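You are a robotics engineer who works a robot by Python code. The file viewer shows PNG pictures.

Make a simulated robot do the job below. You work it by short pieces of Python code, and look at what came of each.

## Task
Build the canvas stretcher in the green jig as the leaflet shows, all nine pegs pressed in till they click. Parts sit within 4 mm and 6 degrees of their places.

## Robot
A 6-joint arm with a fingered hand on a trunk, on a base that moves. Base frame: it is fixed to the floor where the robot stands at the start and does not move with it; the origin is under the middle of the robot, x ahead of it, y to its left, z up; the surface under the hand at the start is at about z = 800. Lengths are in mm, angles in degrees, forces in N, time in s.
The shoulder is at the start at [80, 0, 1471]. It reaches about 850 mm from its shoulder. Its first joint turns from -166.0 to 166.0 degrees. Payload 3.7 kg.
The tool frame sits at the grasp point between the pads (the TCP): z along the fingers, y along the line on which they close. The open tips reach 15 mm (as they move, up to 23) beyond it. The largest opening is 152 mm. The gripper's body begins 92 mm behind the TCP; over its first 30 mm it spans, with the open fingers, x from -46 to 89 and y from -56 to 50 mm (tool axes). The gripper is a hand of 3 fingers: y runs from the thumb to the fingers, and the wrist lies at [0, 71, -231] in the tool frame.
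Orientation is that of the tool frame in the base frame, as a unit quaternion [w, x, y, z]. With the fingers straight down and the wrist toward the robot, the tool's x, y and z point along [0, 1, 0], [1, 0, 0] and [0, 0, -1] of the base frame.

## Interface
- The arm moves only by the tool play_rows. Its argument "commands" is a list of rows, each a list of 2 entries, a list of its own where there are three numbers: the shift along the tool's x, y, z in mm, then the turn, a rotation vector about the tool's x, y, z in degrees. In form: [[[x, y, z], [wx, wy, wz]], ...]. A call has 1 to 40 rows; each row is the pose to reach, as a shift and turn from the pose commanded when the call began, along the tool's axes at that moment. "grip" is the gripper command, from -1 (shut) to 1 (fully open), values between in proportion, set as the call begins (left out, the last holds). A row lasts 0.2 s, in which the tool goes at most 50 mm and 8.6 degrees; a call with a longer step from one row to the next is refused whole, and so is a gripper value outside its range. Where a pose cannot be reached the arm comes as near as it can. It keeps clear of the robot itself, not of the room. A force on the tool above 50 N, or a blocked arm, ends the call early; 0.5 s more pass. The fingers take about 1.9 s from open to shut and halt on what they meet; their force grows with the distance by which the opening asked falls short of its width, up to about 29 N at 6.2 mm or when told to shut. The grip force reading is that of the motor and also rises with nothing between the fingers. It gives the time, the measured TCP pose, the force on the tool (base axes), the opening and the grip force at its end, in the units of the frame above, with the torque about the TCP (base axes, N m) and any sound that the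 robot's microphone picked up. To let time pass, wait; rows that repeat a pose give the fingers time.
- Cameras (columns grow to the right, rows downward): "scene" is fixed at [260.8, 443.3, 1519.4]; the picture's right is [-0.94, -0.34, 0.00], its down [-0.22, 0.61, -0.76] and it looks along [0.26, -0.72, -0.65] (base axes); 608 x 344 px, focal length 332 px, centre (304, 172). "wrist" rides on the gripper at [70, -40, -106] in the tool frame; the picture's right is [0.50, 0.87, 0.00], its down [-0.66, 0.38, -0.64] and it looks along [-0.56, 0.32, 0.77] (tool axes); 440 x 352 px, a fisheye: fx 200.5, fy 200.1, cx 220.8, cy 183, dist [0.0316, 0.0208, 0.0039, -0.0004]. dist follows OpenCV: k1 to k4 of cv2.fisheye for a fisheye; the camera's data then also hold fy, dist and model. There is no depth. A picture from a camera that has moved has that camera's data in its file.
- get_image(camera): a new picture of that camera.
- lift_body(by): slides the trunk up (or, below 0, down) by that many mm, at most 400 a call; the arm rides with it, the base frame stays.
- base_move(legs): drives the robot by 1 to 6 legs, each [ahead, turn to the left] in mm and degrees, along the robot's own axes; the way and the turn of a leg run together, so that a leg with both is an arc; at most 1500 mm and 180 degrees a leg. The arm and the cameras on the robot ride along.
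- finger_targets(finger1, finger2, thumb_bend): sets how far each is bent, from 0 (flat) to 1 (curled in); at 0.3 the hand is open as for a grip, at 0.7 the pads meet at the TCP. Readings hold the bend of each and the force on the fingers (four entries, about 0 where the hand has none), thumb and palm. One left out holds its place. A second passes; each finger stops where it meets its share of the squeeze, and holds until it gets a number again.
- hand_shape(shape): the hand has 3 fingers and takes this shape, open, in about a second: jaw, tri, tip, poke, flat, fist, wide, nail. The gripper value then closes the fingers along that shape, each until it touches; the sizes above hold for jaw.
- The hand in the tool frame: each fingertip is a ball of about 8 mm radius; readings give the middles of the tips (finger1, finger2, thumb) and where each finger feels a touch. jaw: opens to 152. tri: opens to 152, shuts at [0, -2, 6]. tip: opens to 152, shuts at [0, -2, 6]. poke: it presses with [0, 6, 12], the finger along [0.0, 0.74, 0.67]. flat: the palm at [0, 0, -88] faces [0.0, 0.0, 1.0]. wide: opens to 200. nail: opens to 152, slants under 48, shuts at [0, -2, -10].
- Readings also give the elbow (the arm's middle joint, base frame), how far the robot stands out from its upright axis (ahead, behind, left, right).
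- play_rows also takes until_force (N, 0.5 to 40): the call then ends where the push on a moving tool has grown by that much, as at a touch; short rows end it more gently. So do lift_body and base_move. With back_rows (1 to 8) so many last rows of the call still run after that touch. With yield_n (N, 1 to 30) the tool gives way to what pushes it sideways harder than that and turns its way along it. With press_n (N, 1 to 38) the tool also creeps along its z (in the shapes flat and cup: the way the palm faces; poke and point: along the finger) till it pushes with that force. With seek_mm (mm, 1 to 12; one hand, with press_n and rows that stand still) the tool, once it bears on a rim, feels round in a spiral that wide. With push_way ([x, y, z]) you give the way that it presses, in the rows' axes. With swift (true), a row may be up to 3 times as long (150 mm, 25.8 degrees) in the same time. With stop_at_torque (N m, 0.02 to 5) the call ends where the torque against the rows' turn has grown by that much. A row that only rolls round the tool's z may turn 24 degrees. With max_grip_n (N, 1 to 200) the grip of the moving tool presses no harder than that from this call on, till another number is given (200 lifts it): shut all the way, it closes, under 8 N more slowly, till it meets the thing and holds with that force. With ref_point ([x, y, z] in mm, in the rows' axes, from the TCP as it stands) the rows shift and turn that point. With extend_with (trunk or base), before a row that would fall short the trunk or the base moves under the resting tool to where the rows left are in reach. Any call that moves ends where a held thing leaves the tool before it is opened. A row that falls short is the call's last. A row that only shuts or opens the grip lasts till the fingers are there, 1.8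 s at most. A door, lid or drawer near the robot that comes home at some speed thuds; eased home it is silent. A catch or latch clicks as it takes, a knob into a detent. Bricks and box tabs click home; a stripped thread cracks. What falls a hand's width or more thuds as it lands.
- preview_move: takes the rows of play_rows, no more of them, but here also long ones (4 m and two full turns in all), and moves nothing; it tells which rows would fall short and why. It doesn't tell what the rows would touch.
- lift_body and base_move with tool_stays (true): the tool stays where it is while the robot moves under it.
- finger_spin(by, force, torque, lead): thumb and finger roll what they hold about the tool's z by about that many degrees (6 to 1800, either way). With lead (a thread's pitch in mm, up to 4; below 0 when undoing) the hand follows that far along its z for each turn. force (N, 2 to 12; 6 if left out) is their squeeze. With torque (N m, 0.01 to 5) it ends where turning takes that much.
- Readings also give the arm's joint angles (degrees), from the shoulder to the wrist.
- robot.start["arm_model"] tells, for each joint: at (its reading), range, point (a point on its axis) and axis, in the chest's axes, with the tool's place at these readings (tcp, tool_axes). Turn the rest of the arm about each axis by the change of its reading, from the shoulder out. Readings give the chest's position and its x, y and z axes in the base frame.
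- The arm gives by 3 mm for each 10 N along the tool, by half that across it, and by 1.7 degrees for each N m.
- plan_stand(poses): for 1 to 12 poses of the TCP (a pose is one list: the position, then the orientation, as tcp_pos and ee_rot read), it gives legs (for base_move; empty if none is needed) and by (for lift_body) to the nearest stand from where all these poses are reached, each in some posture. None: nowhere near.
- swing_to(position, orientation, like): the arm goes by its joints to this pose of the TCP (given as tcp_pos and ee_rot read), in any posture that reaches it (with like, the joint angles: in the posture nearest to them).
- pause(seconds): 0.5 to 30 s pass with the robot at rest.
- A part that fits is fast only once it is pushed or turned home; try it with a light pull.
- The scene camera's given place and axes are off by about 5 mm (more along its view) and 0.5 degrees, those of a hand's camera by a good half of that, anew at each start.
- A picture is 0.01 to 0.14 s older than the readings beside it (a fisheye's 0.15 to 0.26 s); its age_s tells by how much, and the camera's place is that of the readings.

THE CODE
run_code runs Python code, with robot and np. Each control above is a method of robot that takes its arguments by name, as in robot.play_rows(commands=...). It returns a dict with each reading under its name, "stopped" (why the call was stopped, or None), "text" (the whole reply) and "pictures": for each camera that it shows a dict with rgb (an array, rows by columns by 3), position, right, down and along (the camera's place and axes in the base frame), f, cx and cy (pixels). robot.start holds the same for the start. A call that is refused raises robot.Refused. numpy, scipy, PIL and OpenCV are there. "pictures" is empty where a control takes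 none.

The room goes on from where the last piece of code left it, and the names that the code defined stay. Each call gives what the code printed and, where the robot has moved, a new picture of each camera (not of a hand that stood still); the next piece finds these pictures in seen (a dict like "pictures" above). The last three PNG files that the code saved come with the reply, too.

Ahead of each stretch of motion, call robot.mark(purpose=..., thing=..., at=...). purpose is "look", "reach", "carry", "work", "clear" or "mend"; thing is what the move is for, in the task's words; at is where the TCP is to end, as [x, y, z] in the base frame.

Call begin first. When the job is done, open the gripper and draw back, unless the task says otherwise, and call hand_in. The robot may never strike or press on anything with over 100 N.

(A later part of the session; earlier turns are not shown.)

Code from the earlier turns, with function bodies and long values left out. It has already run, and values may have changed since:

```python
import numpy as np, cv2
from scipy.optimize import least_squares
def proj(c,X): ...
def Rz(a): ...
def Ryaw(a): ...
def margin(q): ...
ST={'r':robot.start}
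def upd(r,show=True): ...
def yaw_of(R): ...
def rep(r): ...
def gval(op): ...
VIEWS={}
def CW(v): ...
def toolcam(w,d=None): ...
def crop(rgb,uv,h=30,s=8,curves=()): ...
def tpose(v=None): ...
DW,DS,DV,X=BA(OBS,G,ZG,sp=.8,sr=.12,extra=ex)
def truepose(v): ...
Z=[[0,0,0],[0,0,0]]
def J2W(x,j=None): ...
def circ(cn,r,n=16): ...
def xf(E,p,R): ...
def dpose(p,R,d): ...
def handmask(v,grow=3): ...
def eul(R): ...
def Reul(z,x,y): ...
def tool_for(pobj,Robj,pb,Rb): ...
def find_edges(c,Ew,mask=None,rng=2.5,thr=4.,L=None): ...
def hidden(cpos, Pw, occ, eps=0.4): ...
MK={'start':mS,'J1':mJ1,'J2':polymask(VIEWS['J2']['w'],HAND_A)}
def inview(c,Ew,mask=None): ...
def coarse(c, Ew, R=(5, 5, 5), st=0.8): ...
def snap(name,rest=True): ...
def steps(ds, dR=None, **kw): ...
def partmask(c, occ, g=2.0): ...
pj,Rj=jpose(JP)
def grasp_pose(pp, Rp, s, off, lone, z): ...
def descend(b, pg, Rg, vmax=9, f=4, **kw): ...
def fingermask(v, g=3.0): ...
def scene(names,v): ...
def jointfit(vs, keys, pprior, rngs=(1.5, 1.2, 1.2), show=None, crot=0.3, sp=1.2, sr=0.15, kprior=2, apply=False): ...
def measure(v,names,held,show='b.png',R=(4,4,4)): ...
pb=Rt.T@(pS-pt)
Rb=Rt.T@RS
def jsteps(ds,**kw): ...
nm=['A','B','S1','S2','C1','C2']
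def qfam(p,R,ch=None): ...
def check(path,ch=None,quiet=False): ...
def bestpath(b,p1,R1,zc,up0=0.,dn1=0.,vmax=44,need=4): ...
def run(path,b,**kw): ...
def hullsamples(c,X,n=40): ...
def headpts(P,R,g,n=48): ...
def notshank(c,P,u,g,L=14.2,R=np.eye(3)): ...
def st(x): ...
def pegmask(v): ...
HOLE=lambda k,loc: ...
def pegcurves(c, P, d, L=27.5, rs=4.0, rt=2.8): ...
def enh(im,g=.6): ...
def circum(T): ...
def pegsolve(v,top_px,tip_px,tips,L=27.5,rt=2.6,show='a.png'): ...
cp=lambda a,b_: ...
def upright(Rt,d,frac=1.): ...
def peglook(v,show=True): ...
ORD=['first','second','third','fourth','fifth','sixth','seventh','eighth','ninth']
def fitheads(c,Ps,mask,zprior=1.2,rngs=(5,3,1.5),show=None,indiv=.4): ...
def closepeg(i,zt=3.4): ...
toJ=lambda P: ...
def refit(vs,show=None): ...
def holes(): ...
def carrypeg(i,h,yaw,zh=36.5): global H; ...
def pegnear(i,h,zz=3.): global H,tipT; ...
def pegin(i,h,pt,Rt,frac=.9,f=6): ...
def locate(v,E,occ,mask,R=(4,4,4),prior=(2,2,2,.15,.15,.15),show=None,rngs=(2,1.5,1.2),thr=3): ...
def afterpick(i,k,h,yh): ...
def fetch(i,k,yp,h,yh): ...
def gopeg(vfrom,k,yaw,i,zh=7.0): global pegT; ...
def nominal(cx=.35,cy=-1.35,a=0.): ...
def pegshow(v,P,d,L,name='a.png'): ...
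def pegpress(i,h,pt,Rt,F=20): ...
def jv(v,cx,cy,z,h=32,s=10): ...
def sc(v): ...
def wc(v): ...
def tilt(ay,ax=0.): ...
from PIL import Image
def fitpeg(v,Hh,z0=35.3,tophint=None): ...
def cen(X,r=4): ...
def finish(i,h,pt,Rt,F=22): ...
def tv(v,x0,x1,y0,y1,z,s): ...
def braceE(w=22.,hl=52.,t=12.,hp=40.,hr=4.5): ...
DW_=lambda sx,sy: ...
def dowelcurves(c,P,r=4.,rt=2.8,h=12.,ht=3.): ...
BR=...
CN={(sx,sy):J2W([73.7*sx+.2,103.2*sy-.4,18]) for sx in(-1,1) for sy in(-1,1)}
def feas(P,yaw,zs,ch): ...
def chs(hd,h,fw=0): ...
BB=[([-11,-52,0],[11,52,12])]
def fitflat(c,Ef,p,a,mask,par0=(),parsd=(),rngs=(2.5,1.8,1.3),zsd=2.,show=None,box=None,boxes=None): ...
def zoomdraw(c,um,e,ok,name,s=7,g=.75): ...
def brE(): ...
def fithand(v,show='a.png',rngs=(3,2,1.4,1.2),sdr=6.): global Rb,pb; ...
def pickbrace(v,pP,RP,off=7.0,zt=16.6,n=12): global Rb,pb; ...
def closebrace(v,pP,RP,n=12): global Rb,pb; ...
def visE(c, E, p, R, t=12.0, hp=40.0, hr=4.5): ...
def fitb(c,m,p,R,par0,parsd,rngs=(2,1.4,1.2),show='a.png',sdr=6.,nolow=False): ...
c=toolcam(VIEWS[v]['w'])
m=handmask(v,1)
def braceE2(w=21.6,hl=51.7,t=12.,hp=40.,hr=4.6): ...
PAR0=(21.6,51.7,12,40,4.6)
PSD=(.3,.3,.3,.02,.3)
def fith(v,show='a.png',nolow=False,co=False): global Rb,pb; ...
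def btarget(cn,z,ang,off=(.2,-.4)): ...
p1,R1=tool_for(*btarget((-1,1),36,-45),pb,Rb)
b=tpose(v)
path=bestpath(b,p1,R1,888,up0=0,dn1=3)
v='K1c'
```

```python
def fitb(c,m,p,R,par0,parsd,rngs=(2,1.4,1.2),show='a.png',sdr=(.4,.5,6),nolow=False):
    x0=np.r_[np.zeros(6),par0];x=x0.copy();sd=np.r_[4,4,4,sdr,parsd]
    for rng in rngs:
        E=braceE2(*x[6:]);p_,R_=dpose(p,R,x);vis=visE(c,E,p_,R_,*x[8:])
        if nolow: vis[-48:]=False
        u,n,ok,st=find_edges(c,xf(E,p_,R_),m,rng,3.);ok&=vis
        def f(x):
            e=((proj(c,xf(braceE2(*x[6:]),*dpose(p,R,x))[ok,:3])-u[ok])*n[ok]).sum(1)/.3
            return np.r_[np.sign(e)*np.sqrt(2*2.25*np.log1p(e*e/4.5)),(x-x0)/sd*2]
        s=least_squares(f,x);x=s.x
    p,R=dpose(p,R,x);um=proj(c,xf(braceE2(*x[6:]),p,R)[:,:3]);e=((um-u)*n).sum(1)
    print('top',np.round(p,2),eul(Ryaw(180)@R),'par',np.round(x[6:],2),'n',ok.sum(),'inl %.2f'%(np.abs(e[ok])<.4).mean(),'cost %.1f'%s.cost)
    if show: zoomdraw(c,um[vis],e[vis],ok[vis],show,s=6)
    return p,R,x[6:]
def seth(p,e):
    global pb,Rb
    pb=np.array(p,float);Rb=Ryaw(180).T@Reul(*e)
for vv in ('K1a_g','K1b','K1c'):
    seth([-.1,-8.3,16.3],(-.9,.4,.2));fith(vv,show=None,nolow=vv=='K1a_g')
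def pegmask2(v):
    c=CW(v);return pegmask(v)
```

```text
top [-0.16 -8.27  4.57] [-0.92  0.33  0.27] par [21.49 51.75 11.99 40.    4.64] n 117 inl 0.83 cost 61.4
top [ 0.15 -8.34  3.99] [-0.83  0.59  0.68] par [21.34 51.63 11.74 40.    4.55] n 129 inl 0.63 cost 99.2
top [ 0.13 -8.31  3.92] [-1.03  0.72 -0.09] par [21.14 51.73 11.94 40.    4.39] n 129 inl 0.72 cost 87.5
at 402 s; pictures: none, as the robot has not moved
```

```python
seth([0.,-8.28,16.15],(-.95,.6,.2))
def bmeasure(v,show='b.png',placed=()):
    m=fingermask(v)&pegmask(v)&partmask(toolcam(VIEWS[v]['w']),[(pb,Rb,BB)],1.5)
    if PLACED: m=m&partmask(CW(v),[(*PLACED[k],BB) for k in PLACED],2.)
    MK[v]=m;pt,Rt=locate(v,*scene(nm,v),m,show=show,prior=(2,2,2,.25,.25,.25));bstate(v);return pt,Rt
def bstate(v):
    pt,Rt=truepose(v);a,B_=toJ(pt+Rt@pb),Rj.T@Rt@Rb;print('brace in jig',np.round(a,2),eul(B_),'holes',[np.round(a+B_@[0,s*40,0],2).tolist() for s in(-1,1)])
PLACED={}
def dowels(cn):
    L='A' if cn[0]<0 else 'B';S='S1' if cn[1]<0 else 'S2'
    return toJ(HOLE(L,[0,74.9*cn[1],18])),toJ(HOLE(S,[0,45.4*cn[0],18]))
pt,Rt=bmeasure('K1c',show=None)
print(dowels((-1,1)))
jointfit({'K1c':nm},[],{k:[.4,.4,.01,.01,.01,.12] for k in nm},rngs=(1.5,1.2),sp=2.5,sr=.25,apply=True);bstate('K1c');d0,d1=dowels((-1,1));print(d0,d1,np.linalg.norm(d0-d1))
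def bgo(v,cn,z,vmax=3,f=3,extra=(0,0,0)):
    d0,d1=dowels(cn);pt,Rt=truepose(v);cur=Rj.T@Rt@Rb;t=(d1-d0)[:2]
    if t@cur[:2,1]<0: t=-t
    ang=np.degrees(np.arctan2(-t[0],t[1]))+extra[2];ctr=(d0+d1)/2
    p1,R1=tool_for(J2W([ctr[0]+extra[0],ctr[1]+extra[1],z]),Rj@Rz(ang),pb,Rb);print('target',np.round(ctr,2),round(ang,2),'shift',np.round(p1-pt,1))
    return descend((pt,Rt),p1,R1,vmax=vmax,f=f)
r=bgo('K1c',(-1,1),30.5)
v='K1d';snap(v);rep(ST['r']);DV[v]=np.zeros(6);pt,Rt=bmeasure(v,show=None)
def bshow(v,cn,name='a.png'):
    c=CW(v);ct=toolcam(VIEWS[v]['w']);ims=[];rgb=enh(c['rgb'],.7)
    for D_ in dowels(cn):
        P=J2W(D_);u=proj(c,P+[0,0,14]);cur=[]
        for z,r_,col in((0,3.7,(0,255,0)),(10,2.6,(0,255,255))):
            q=proj(c,circ(P+[0,0,z],r_,32)[:,:3]);cur.append((np.vstack([q,q[:1]]),col))
        for s in(-1,1):
            for z,col in((12,(255,0,255)),(2.8,(255,255,0))):
                q=proj(ct,xf(circ([0,s*40,z],4.6,32),pb,Rb)[:,:3]);cur.append((np.vstack([q,q[:1]]),col))
        ims.append(np.hstack([crop(rgb,u,24,11),crop(rgb,u,24,11,cur)]))
    Image.fromarray(np.vstack(ims)).save(name)
bshow(v,(-1,1))
```

```text
K1c located [ 436.2 -547.7  874.6] 133.25 [ 1.28 -2.38] d [ 0.58 -0.54 -0.43 -0.01 -0.28  0.07] n 330 inl 0.82
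brace in jig [-73.41 100.49  37.26] [-45.23  -0.05  -2.43] holes [[-101.8, 72.32, 37.3], [-45.01, 128.66, 37.22]]
(array([-101.7,   74.5,   18. ]), array([-45.2 , 131.15,  18.  ]))
cost 51.0 {} common rot [ 0.1  -0.18  0.05]
  K1c [ 0.53  0.1   0.12  0.17 -0.29  0.09]
  A [-101.5     0.17    0.  ] [-0.05 -0.    0.  ]
  B [101.94   0.1    0.  ] [-0.05  0.   -0.  ]
  S1 [   0.2  -131.95    0.  ] [-90.   0.   0.]
  S2 [  0.   131.14  -0.  ] [-89.98   0.    -0.  ]
  C1 [ 0.58 -0.17 -0.  ] [-89.98  -0.    -0.  ]
  C2 [ 0.18 -0.47  0.  ] [-0.04  0.   -0.  ]
brace in jig [-73.22 100.9   37.  ] [-45.26  -0.21  -2.52] holes [[-101.63, 72.75, 37.14], [-44.8, 129.06, 36.85]]
[-101.42985126   75.07133621   17.99994439] [-45.39758374 131.12313246  17.99982493] 79.25540275141492
target [-73.41 103.1   18.  ] -44.99 shift [ 0.3  1.6 -6.1]
t=403.3 stop=None p=[ 436.6 -546.8  868.6] yaw=133.80 zax=[-0.11 -0.66] F=[1.3, -1.0, 1.1] M=[-0.03, 0.01, 0.0] open=30.5 gf=12.0 ff=[6.5, 7.8, 0.0, 0.0, 14.4, 0.0] tips=[[14.2, 9.5, 4.1], [-14.2, 7.7, 4.0], [-0.6, -24.2, 6.1]] q=[5.9, -0.2, 0.0, 131.4, -13.5, -92.9, -165.0] ch=[82.6, -357.9, 1291.9]
   >> touch: [[15.4, 3.1, 5.0], [-14.3, 2.3, 5.2], [-0.6, -19.4, 5.9]]
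   >> joints allow a turn about the tool's z of: [50.0, 0.0]
   cam-derived [ 437.4 -546.   868.9] 134.03 [-0.21 -0.4 ]
t=403.8 stop=None p=[ 436.6 -546.8  868.7] yaw=133.80 zax=[-0.15 -0.55] F=[-0.6, 0.3, -0.7] M=[0.01, -0.02, 0.0] open=30.5 gf=12.6 ff=[6.5, 7.9, 0.1, 0.0, 14.4, 0.0] tips=[[14.2, 9.5, 4.1], [-14.2, 7.7, 4.0], [-0.6, -24.2, 6.1]] q=[5.9, -0.2, 0.0, 131.4, -13.5, -92.9, -165.0] ch=[82.6, -357.9, 1291.9]
   >> mean force: [0.24, 0.01, -0.34]
   >> touch: [[15.7, 3.6, 5.1], [-14.4, 3.2, 3.9], [0.5, -18.5, 6.0]]
K1d located [ 437.3 -545.7  868.8] 133.79 [ 0.07 -0.45] d [ 0.98 -0.01  0.28 -0.03 -0.37 -0.  ] n 308 inl 0.83
brace in jig [-72.68 103.2   31.09] [-44.68   0.34  -0.18] holes [[-100.81, 74.76, 30.86], [-44.56, 131.64, 31.33]]
at 404 s; pictures: scene, wrist, a.png
```

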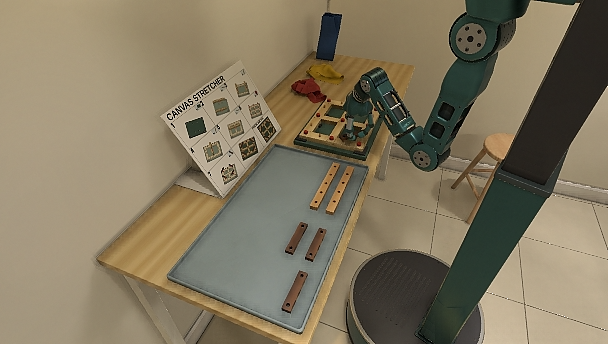

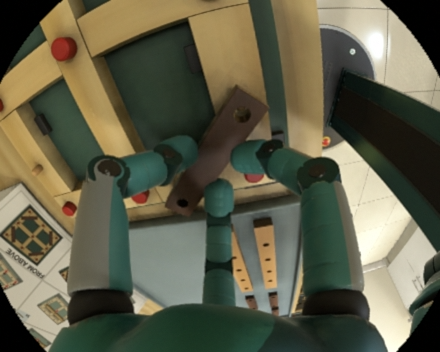

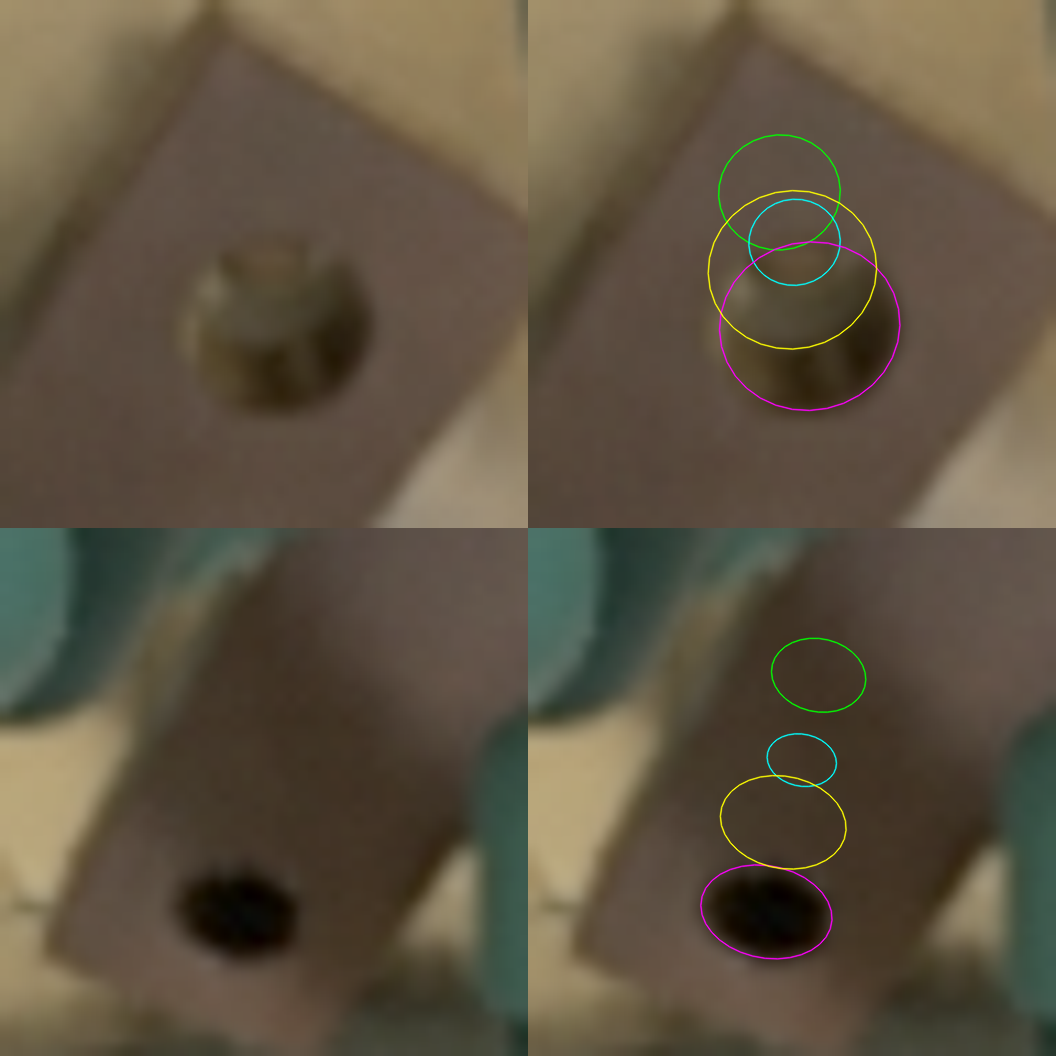

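```python
def bdown(v,cn,z1=17.5,f=6,extra=(0,0)):
    d0,d1=dowels(cn);pt,Rt=truepose(v);a=toJ(pt+Rt@pb);d=((d0+d1)/2-a)[:2]+extra
    zs=[z for z in(29.5,27.8,26,24,22,20,18.5,z1) if z<a[2]-.4]
    return jsteps([np.r_[d,z-a[2]] for z in zs],until_force=f)
def blook(v,cn):
    snap(v);rep(ST['r']);DV[v]=np.zeros(6);fith(v,show=None,nolow=True);pt,Rt=bmeasure(v,show=None);bshow(v,cn);return pt,Rt
r=bdown('K1d',(-1,1))
pt,Rt=blook('K1e',(-1,1))
```

```text
t=405.9 stop=None p=[ 435.7 -545.1  853.9] yaw=133.80 zax=[-0.11 -0.66] F=[0.1, -0.6, 1.2] M=[-0.01, 0.0, 0.0] open=30.2 gf=12.2 ff=[6.9, 8.2, 0.0, 0.1, 14.8, 0.0] tips=[[14.2, 9.5, 4.1], [-14.2, 7.7, 4.0], [-0.6, -24.2, 6.1]] q=[5.9, -1.7, 0.0, 129.6, -13.5, -89.6, -164.2] ch=[82.4, -357.8, 1291.9]
   >> touch: [[15.7, 2.7, 5.6], [-14.1, 3.2, 4.1], [0.1, -19.2, 6.4]]
   >> joints allow a turn about the tool's z of: [50.0, 0.0]
   cam-derived [ 436.4 -544.2  854.7] 133.99 [-0.15 -0.49]
t=406.4 stop=None p=[ 435.7 -545.2  853.9] yaw=133.80 zax=[-0.11 -0.66] F=[-0.7, 0.0, 1.9] M=[-0.05, 0.03, 0.02] open=30.2 gf=12.4 ff=[6.9, 8.0, 0.0, 0.0, 15.0, 0.1] tips=[[14.2, 9.5, 4.1], [-14.2, 7.7, 4.0], [-0.6, -24.2, 6.1]] q=[5.9, -1.7, 0.0, 129.7, -13.5, -89.6, -164.2] ch=[82.5, -357.8, 1291.9]
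   >> mean force: [0.38, 0.23, 1.31]
   >> touch: [[16.3, 3.2, 5.7], [-14.5, 3.0, 4.1], [-0.3, -19.2, 6.4]]
top [ 0.07 -8.3   4.4 ] [-1.35  0.83  0.16] par [21.36 51.64 11.95 40.    4.74] n 126 inl 0.79 cost 73.1
K1e located [ 436.4 -545.6  855.2] 133.85 [-0.08 -0.36] d [-0.1  -1.01 -1.28 -0.15 -0.13  0.08] n 270 inl 0.77
brace in jig [-73.55 103.37  17.25] [-45.02   0.53  -0.06] holes [[-101.85, 75.1, 16.88], [-45.26, 131.64, 17.63]]
at 406 s; pictures: scene, wrist, a.png
```

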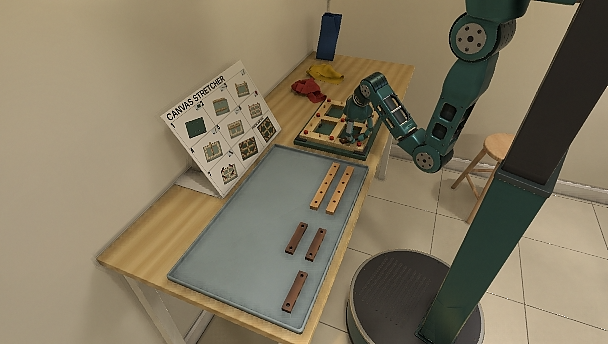

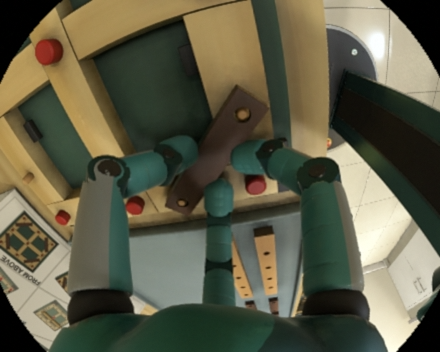

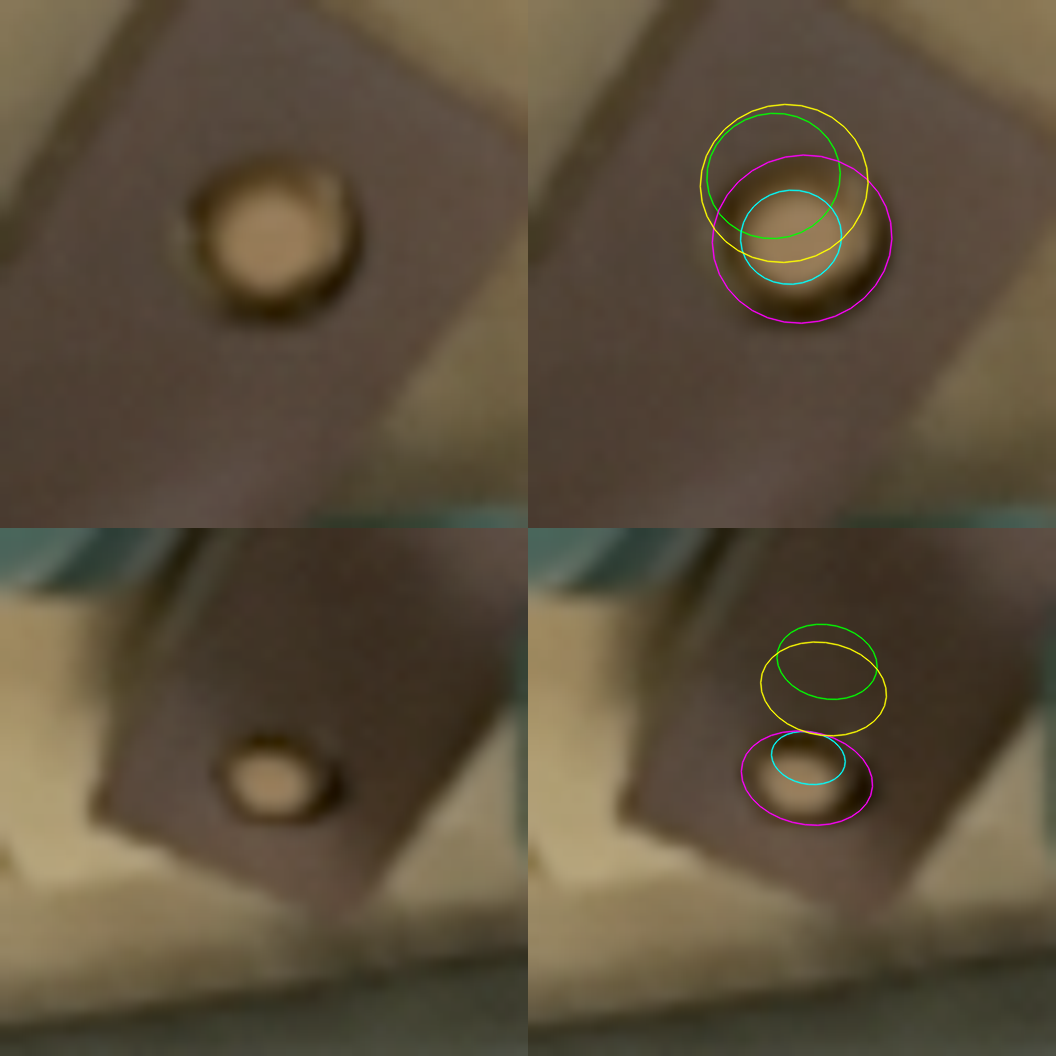

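```python
PLACED[(-1,1)]=(J2W([-73.4,103.1,18]),Rj@Rz(-45))
robot.mark(purpose='clear',thing='first dark corner brace',at=[436.,-545.,908.])
r=upd(robot.play_rows(commands=[Z,[[0,0,-1.5],[0,0,0]]],grip=gval(50)))
if max(r['finger forces'])<2.5:
    r=upd(robot.lift_body(by=55))
v='K1f';snap(v,rest=False);DV[v]=np.zeros(6)
Image.fromarray(np.hstack([sc(v),wc(v)[:510] if wc(v).shape[0]>=510 else cv2.resize(wc(v),(745,510))])).save('a.png')
```

```text
t=407.9 stop=None p=[ 435.  -545.6  854. ] yaw=133.80 zax=[-0.15 -0.55] F=[1.4, 0.4, 1.2] M=[0.0, -0.01, 0.04] open=51.3 gf=0.0 ff=[0.0, 0.2, 0.0, 0.1, 0.0, 0.0] tips=[[27.9, 16.7, 6.8], [-28.5, 17.5, 5.8], [0.0, -34.5, 5.9]] q=[6.0, -1.7, 0.0, 129.8, -13.4, -89.9, -164.3] ch=[82.6, -357.9, 1291.9]
   >> joints allow a turn about the tool's z of: [50.0, 0.0]
t=409.1 stop=None p=[ 435.6 -546.   910.2] yaw=133.80 zax=[-0.15 -0.55] F=[-0.8, -0.5, 0.1] M=[0.01, 0.0, -0.03] open=51.2 gf=0.0 ff=[0.0, 0.0, 0.0, 0.0, 0.1, 0.0] tips=[[27.9, 16.7, 6.8], [-28.5, 17.5, 5.8], [0.0, -34.5, 5.9]] q=[6.0, -1.7, 0.0, 129.8, -13.5, -89.9, -164.3] ch=[83.5, -357.3, 1348.2]
at 409 s; pictures: scene, wrist, a.png
```

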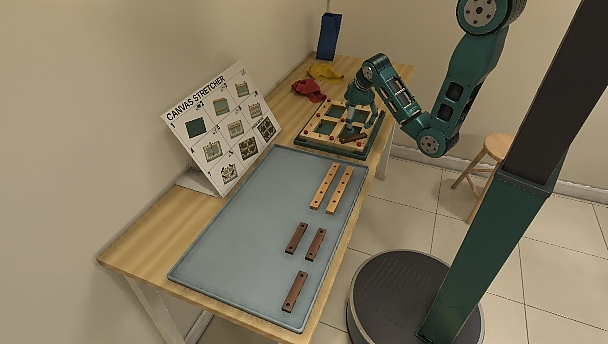

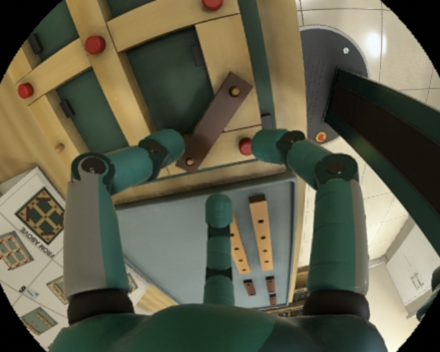

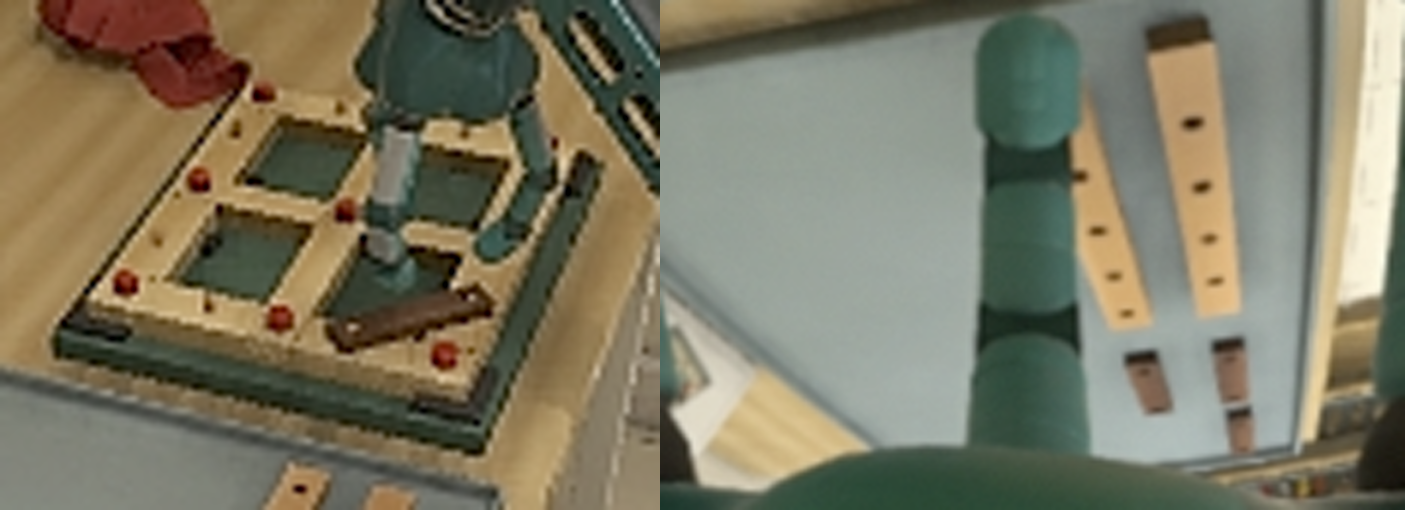

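```python
def gobrace(vfrom,k,i,zc=None):
    b=tpose(vfrom);pg,Rg=grasp_pose(BR[k],Rz(-2.2),0,8.3,'th',846)
    path=bestpath(b,pg,Rg,zc or max(b[0][2],888),up0=0,dn1=0)
    robot.mark(purpose='reach',thing=ORD[i]+' dark corner brace',at=[float(pg[0]),float(pg[1]),823.])
    r=run(path,b,grip=gval(50))
    v='K%da'%(i+1);snap(v);rep(ST['r']);DV[v]=np.zeros(6);c=CW(v);m=handmask(v,1)
    E0=brE();E0=E0[E0[:,2]>11.9];Ew=xf(E0,BR[k],Rz(-2.2));d,_=coarse(c,Ew[inview(c,Ew,m)],(6,6,3))
    pP,RP,par=fitflat(c,braceE,BR[k]+d,-2.2,m,par0=(21.5,51.65,12,40,4.55),parsd=(.2,.2,.2,.02,.2),show='a.png');print(tpose(v)[0])
    return pP,RP
pP,RP=gobrace('K1f','b2',1,zc=905)
```

```text
rows 17 margin 9.2 reach 561.1 bulge 0
t=412.9 stop=None p=[422.6  64.8 845.8] yaw=177.57 zax=[-0.49 -0.15] F=[0.2, 0.2, 0.6] M=[0.03, 0.0, 0.02] open=51.2 gf=0.2 ff=[0.1, 0.0, 0.0, 0.0, 0.1, 0.1] tips=[[27.9, 16.7, 6.8], [-28.5, 17.5, 5.8], [0.0, -34.5, 5.9]] q=[-86.3, 35.9, 0.0, 58.6, -37.1, -80.6, -109.3] ch=[83.6, -357.1, 1348.1]
   >> joints allow a turn about the tool's z of: [40.0, -50.0]
t=413.4 stop=None p=[422.8  64.5 845.9] yaw=177.57 zax=[-0.41 -0.07] F=[-0.8, 0.1, 0.7] M=[-0.01, -0.03, -0.01] open=51.2 gf=0.0 ff=[0.0, 0.0, 0.0, 0.0, 0.0, 0.0] tips=[[27.9, 16.7, 6.8], [-28.5, 17.5, 5.8], [0.0, -34.5, 5.9]] q=[-86.3, 35.7, 0.0, 58.9, -37.1, -80.6, -109.3] ch=[83.7, -357.1, 1348.1]
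   >> mean force: [0.25, 0.16, 0.15]
flat [430.69  64.16 806.35  -2.43  21.41  51.84  11.97  40.     4.47] n 138 inl 0.82
[422.80527378  65.3037752  846.25608691]
at 413 s; pictures: scene, wrist, a.png
```

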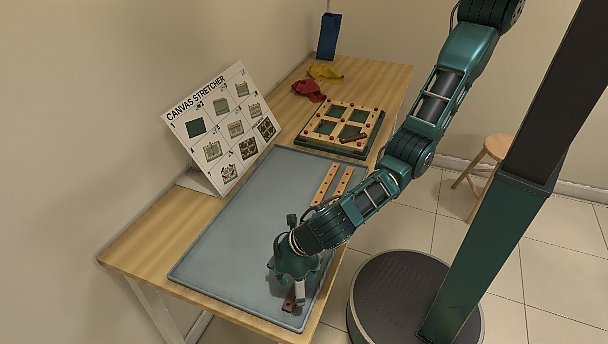

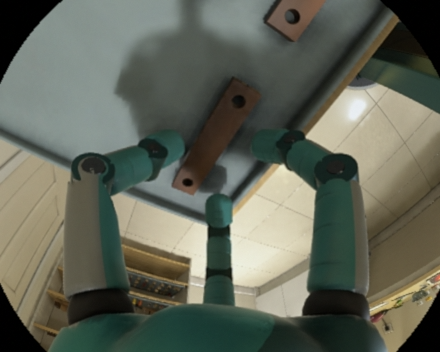

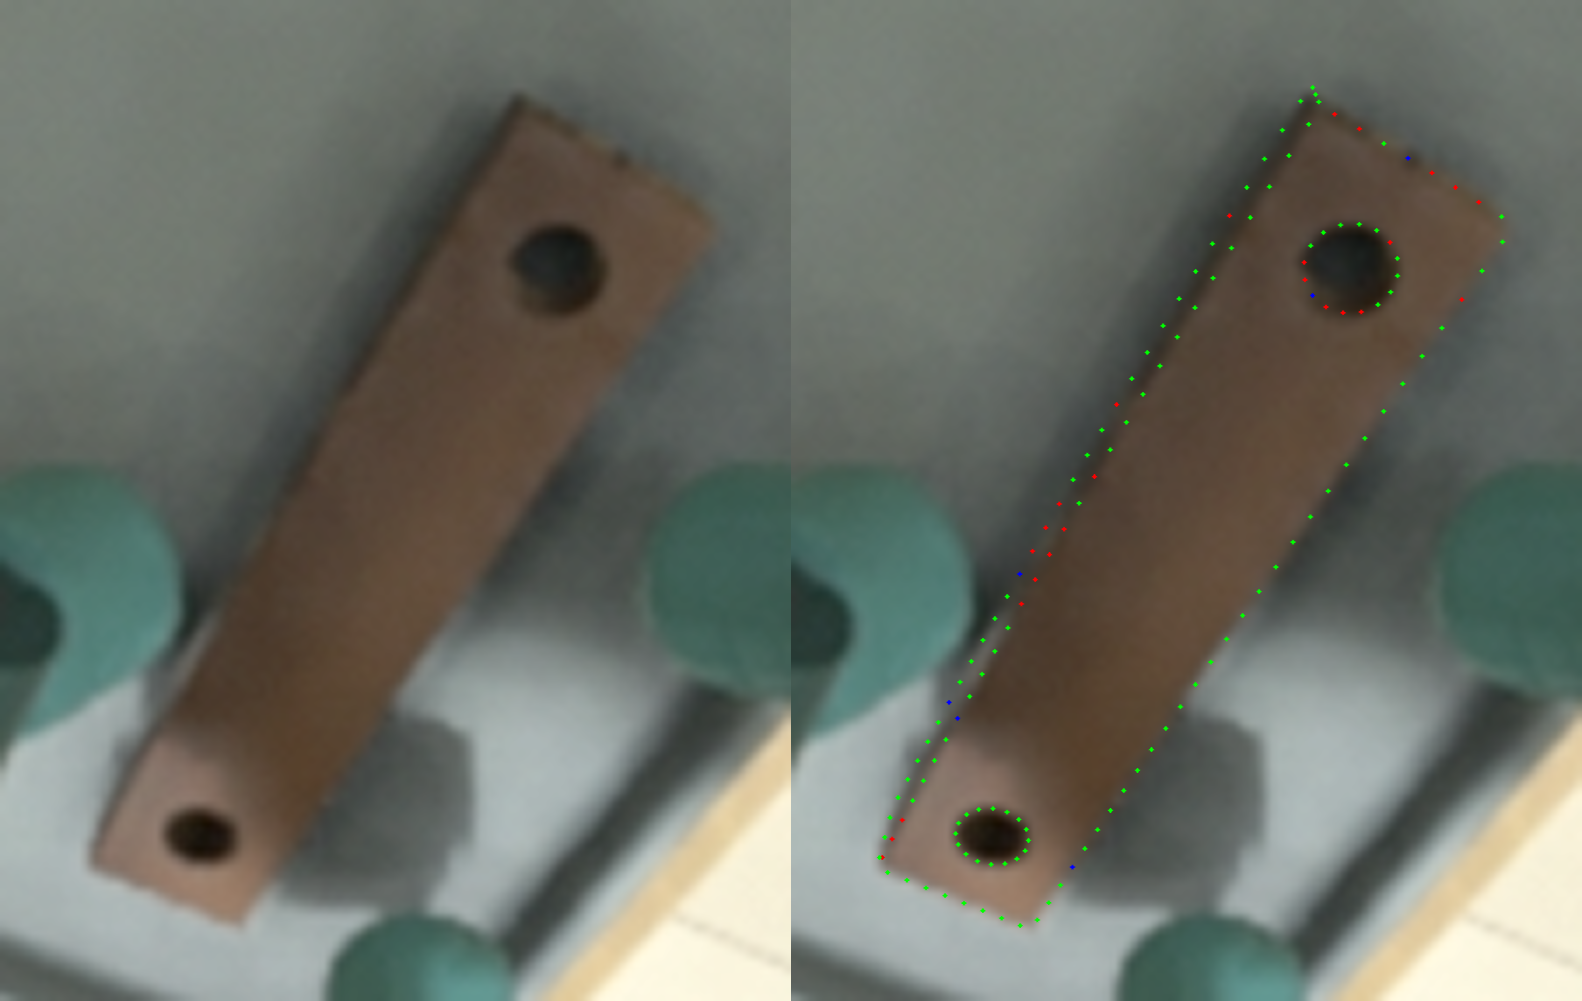

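```python
pP[2]=806.2
ok=pickbrace('K2a',pP,RP,off=7.8);print(ok)
```

```text
[422.89690703  64.4926187  822.8       ]
t=414.9 stop=None p=[422.1  63.3 822.3] yaw=177.57 zax=[0.17 0.16] F=[1.0, 0.5, -0.3] M=[-0.01, -0.04, 0.02] open=51.2 gf=0.1 ff=[0.1, 0.1, 0.0, 0.1, 0.0, 0.1] tips=[[27.9, 16.7, 6.8], [-28.5, 17.5, 5.8], [0.0, -34.5, 5.9]] q=[-86.4, 36.0, 0.0, 53.1, -38.2, -76.1, -105.6] ch=[83.7, -357.0, 1348.1]
   >> joints allow a turn about the tool's z of: [30.0, -50.0]
   cam-derived [424.6  64.7 822.1] 177.54 [-0.06  0.1 ]
before closing [ 0.35 -6.11 15.85]
t=417.1 stop=None p=[421.9  63.2 821.8] yaw=177.57 zax=[0.17 0.16] F=[0.4, -0.5, 0.8] M=[-0.01, 0.01, 0.02] open=28.5 gf=12.0 ff=[7.3, 7.0, 0.1, 0.1, 14.2, 0.0] tips=[[14.1, 7.3, 3.9], [-14.4, 7.9, 3.7], [0.2, -24.4, 5.8]] q=[-86.4, 36.0, 0.0, 53.0, -38.2, -76.0, -105.5] ch=[83.7, -357.1, 1348.1]
   >> mean force: [-0.07, 0.17, 0.3]
   >> touch: [[14.6, 2.0, 6.5], [-14.0, 0.6, 6.0], [-0.2, -20.2, 5.2]]
in hand [-0.05 -8.48 16.47] [ 0.01 -0.32  1.7 ] n 120 inl 0.75 sd [0.05 0.07 0.19 0.17 0.39 0.06]
True
at 417 s; pictures: scene, wrist, a.png
```

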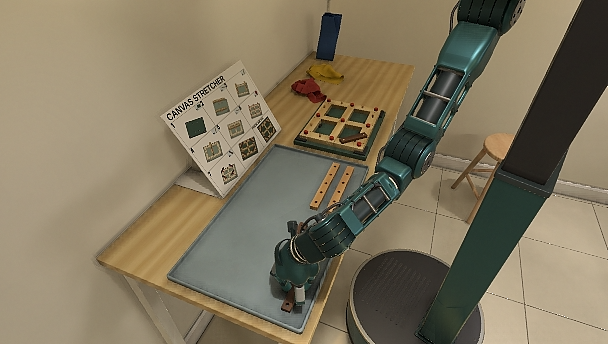

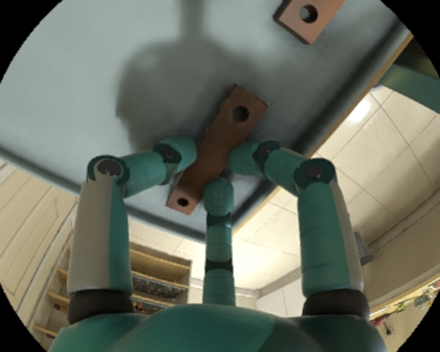

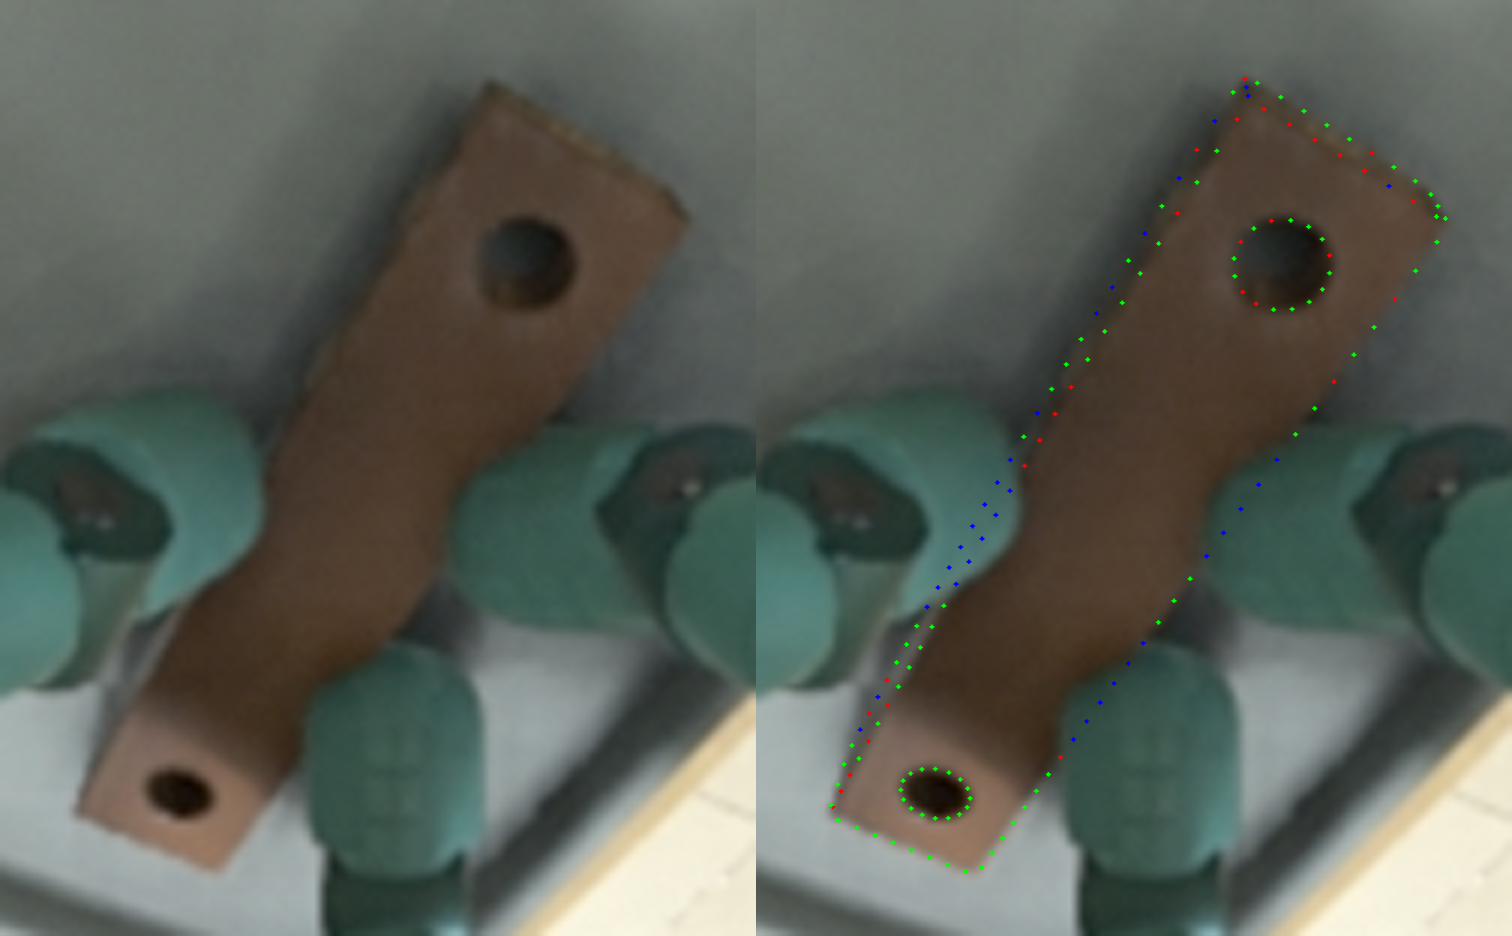

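```python
def carrybrace(vg,cn,ang,i,zc=888,up0=14,via=None,go=True):
    p1,R1=tool_for(*btarget(cn,36,ang),pb,Rb);b=tpose(vg);path=bestpath(b,p1,R1,zc,up0=up0,dn1=3)
    m,dm=check(path,quiet=True)
    if m<2 or dm>598 or not go: print(np.round([np.r_[p,yaw_of(R),margin(qfam(p,R)) if qfam(p,R) is not None else -99] for p,R in path]));return None
    robot.mark(purpose='carry',thing=ORD[i]+' dark corner brace',at=[float(x) for x in p1-[0,0,18]])
    r=run(path,b)
    v='K%dc'%(i+1);snap(v);rep(ST['r']);DV[v]=np.zeros(6);fith(v,show=None);pt,Rt=bmeasure(v)
    jointfit({v:nm},[],{k:[.4,.4,.01,.01,.01,.12] for k in nm},rngs=(1.5,1.2),sp=2.5,sr=.25,apply=True);bstate(v);print(dowels(cn));bshow(v,cn);return True
seth([0,-8.5,16.3],(0,0,0));fith('K2a_g',show=None,nolow=True)
nominal(.2,-.2)
carrybrace('K2a_g',(-1,-1),-135,1)
```

```text
top [-0.12 -8.76  4.61] [-0.04 -0.2   0.56] par [21.55 51.79 11.87 40.    4.62] n 121 inl 0.75 cost 68.4
rows 24 margin 6.5 reach 566.4 bulge 15
t=422.4 stop=None p=[ 440.  -752.3  877.3] yaw=42.87 zax=[ 0.12 -0.3 ] F=[-0.2, -1.0, 0.3] M=[0.01, 0.03, -0.03] open=29.8 gf=12.3 ff=[8.1, 6.8, 0.0, 0.0, 14.8, 0.0] tips=[[14.1, 7.3, 3.9], [-14.4, 7.9, 3.7], [0.2, -24.4, 5.8]] q=[24.3, 29.5, 0.0, 76.6, -41.6, -104.1, -97.9] ch=[83.7, -357.4, 1348.1]
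   >> touch: [[14.2, 2.7, 4.3], [-14.1, 3.5, 4.3], [-0.3, -20.7, 5.9]]
   >> joints allow a turn about the tool's z of: [20.0, -70.0]
t=422.9 stop=None p=[ 440.1 -752.   877.4] yaw=42.97 zax=[ 0.12 -0.3 ] F=[0.6, -0.1, -0.5] M=[-0.02, 0.02, -0.02] open=29.8 gf=12.4 ff=[8.1, 6.8, 0.0, 0.0, 14.8, 0.0] tips=[[14.1, 7.3, 3.9], [-14.4, 7.9, 3.7], [0.2, -24.4, 5.8]] q=[24.2, 29.4, 0.0, 76.8, -41.7, -104.1, -97.9] ch=[83.6, -357.4, 1348.1]
   >> mean force: [-0.11, 0.08, 0.04]
   >> touch: [[14.1, 1.8, 4.0], [-13.1, 2.3, 3.9], [0.7, -20.0, 5.8]]
top [-0.27 -8.74  4.37] [ 0.34 -0.43  1.38] par [21.57 51.56 11.75 40.    4.61] n 128 inl 0.63 cost 104.2
K2c located [ 439.4 -750.5  878.3] 42.67 [ 0.17 -0.51] d [ 0.09 -1.4  -2.34 -0.07 -0.14  0.14] n 517 inl 0.75
brace in jig [ -73.57 -101.75   40.4 ] [-134.52    0.06    1.17] holes [[-102.1, -73.71, 40.35], [-45.05, -129.8, 40.44]]
cost 119.2 {} common rot [ 0.  -0.1  0.1]
  K2c [ 0.21 -1.32 -2.25  0.   -0.17  0.16]
  A [-101.63   -0.47    0.  ] [ 0.02 -0.   -0.  ]
  B [101.49  -0.09  -0.  ] [ 0.03 -0.   -0.  ]
  S1 [  -0.03 -131.53   -0.  ] [-90.07   0.     0.  ]
  S2 [ -0.44 131.31   0.  ] [-90.07   0.     0.  ]
  C1 [ 0.11 -0.34 -0.  ] [-89.99   0.    -0.  ]
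  C2 [ 0.04 -0.15  0.  ] [-0.1  0.  -0. ]
brace in jig [ -73.59 -101.69   40.28] [-134.55    0.01    1.13] holes [[-102.09, -73.62, 40.28], [-45.08, -129.75, 40.29]]
(array([-101.609586  ,  -75.37048456,   18.00092634]), array([ -45.42578654, -131.47684653,   17.99890711]))
at 423 s; pictures: scene, wrist, b.png, a.png
```

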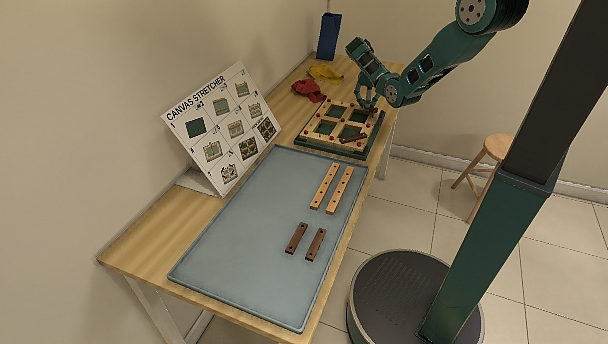

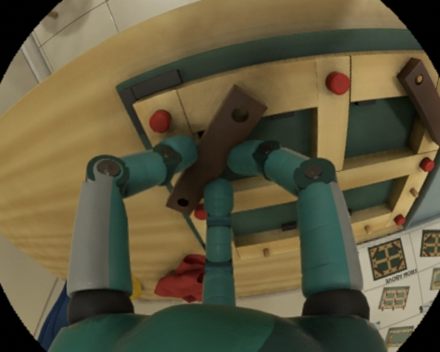

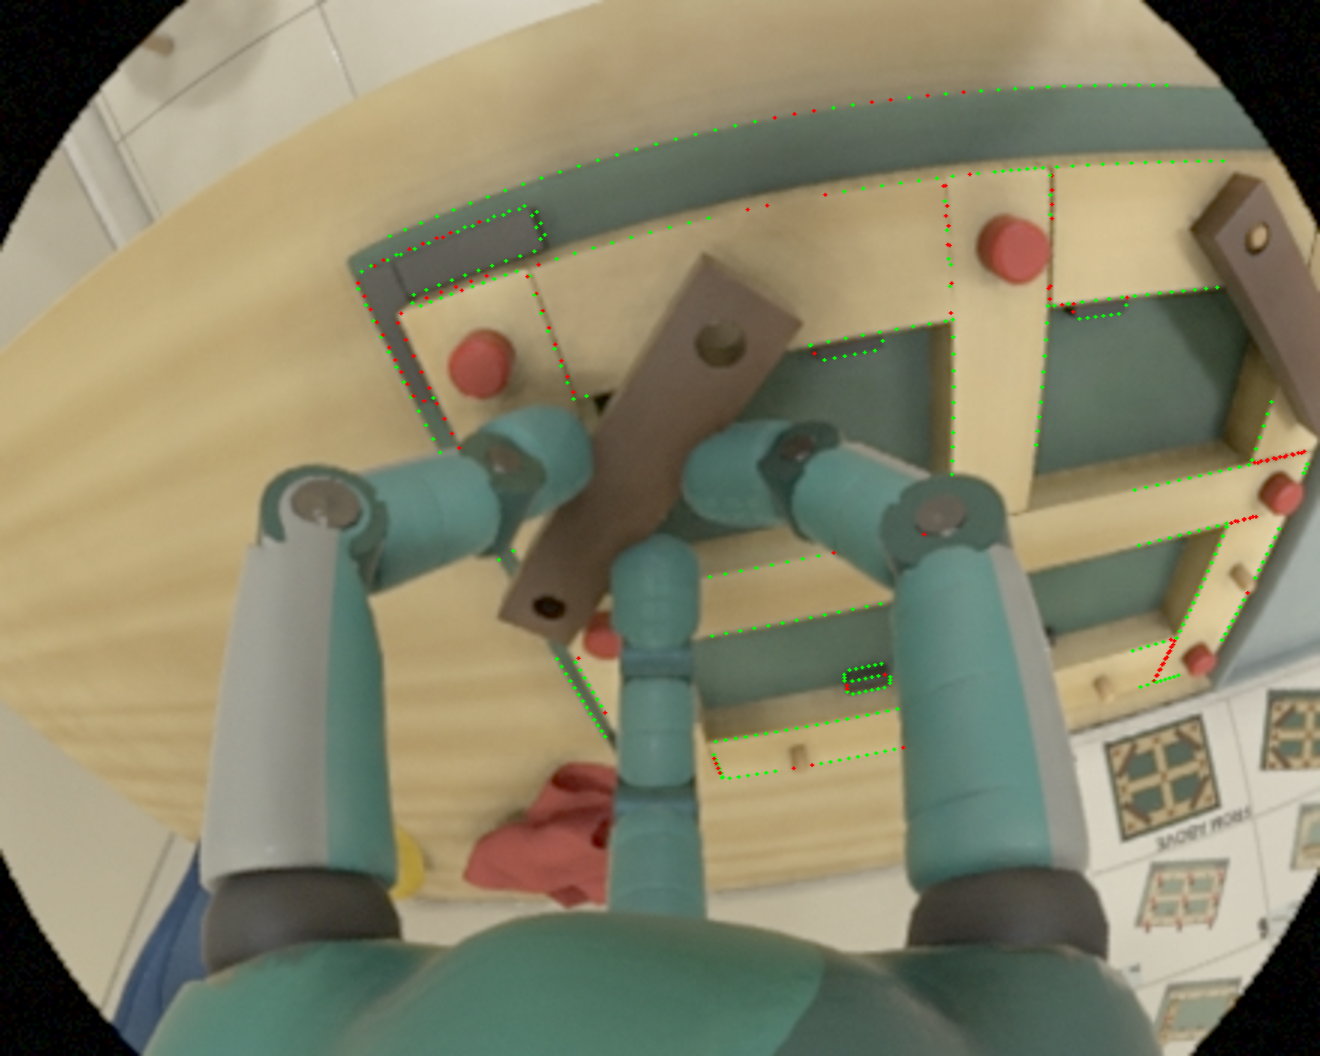

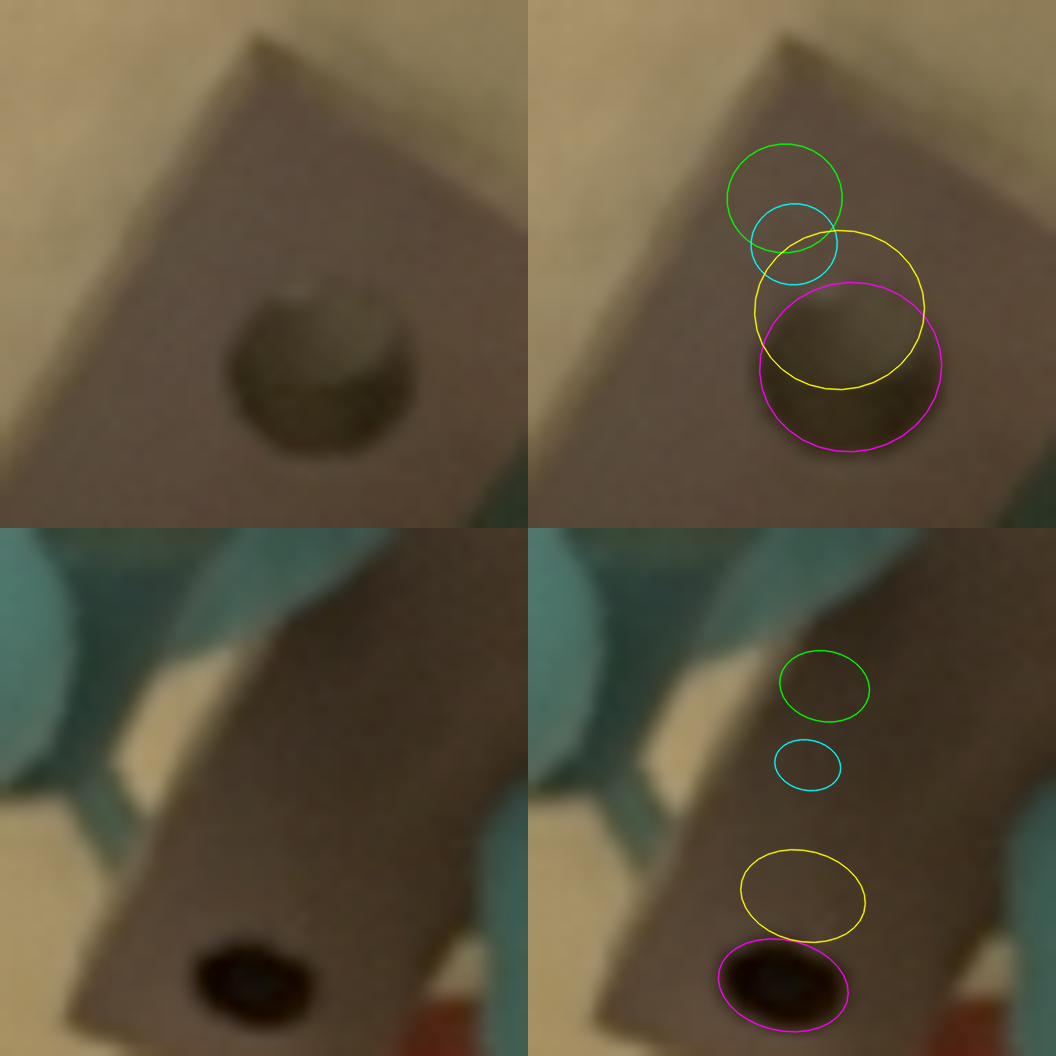

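```python
r=bgo('K2c',(-1,-1),31.5)
v='K2d';snap(v);rep(ST['r']);DV[v]=np.zeros(6);fith(v,show=None);pt,Rt=bmeasure(v,show=None);bshow(v,(-1,-1))
```

```text
target [ -73.52 -103.42   18.  ] -134.96 shift [ 0.3 -1.6 -9. ]
t=424.0 stop=None p=[ 440.5 -752.1  868.5] yaw=42.46 zax=[-0.92 -1.22] F=[-0.7, -0.1, -0.2] M=[-0.01, 0.04, 0.01] open=30.0 gf=12.0 ff=[8.0, 7.0, 0.1, 0.1, 15.1, 0.0] tips=[[14.1, 7.3, 3.9], [-14.3, 8.1, 2.7], [0.2, -24.4, 5.8]] q=[23.7, 29.7, 0.0, 73.9, -42.7, -102.8, -95.7] ch=[83.7, -357.4, 1348.1]
   >> touch: [[14.1, 1.6, 4.5], [-14.7, 2.4, 4.9], [0.1, -20.4, 5.7]]
   >> joints allow a turn about the tool's z of: [20.0, -70.0]
   cam-derived [ 440.5 -752.4  868.8] 42.4 [-0.92 -1.1 ]
t=424.5 stop=None p=[ 440.3 -752.2  868.5] yaw=42.46 zax=[-0.92 -1.22] F=[-0.3, 0.4, -0.1] M=[-0.02, 0.0, -0.01] open=29.9 gf=11.7 ff=[8.2, 6.9, 0.0, 0.0, 15.0, 0.1] tips=[[14.1, 7.3, 3.9], [-13.3, 7.7, 4.4], [0.2, -24.4, 5.8]] q=[23.7, 29.7, 0.0, 73.9, -42.7, -102.8, -95.7] ch=[83.6, -357.4, 1348.1]
   >> mean force: [0.42, -0.16, -0.66]
   >> touch: [[14.0, 2.4, 5.5], [-14.2, 3.3, 5.0], [0.2, -19.2, 5.9]]
top [-0.26 -8.88  4.01] [ 0.35 -0.63  2.02] par [21.55 51.58 11.78 40.    4.56] n 128 inl 0.64 cost 93.7
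K2d located [ 439.9 -752.4  869.1] 42.17 [-0.89 -1.31] d [ 0.7  -0.31 -0.47 -0.08 -0.29  0.05] n 502 inl 0.80
brace in jig [ -73.33 -103.76   31.69] [-135.02   -0.27    0.48] holes [[-101.6, -75.46, 31.88], [-45.06, -132.06, 31.5]]
at 424 s; pictures: scene, wrist, a.png
```

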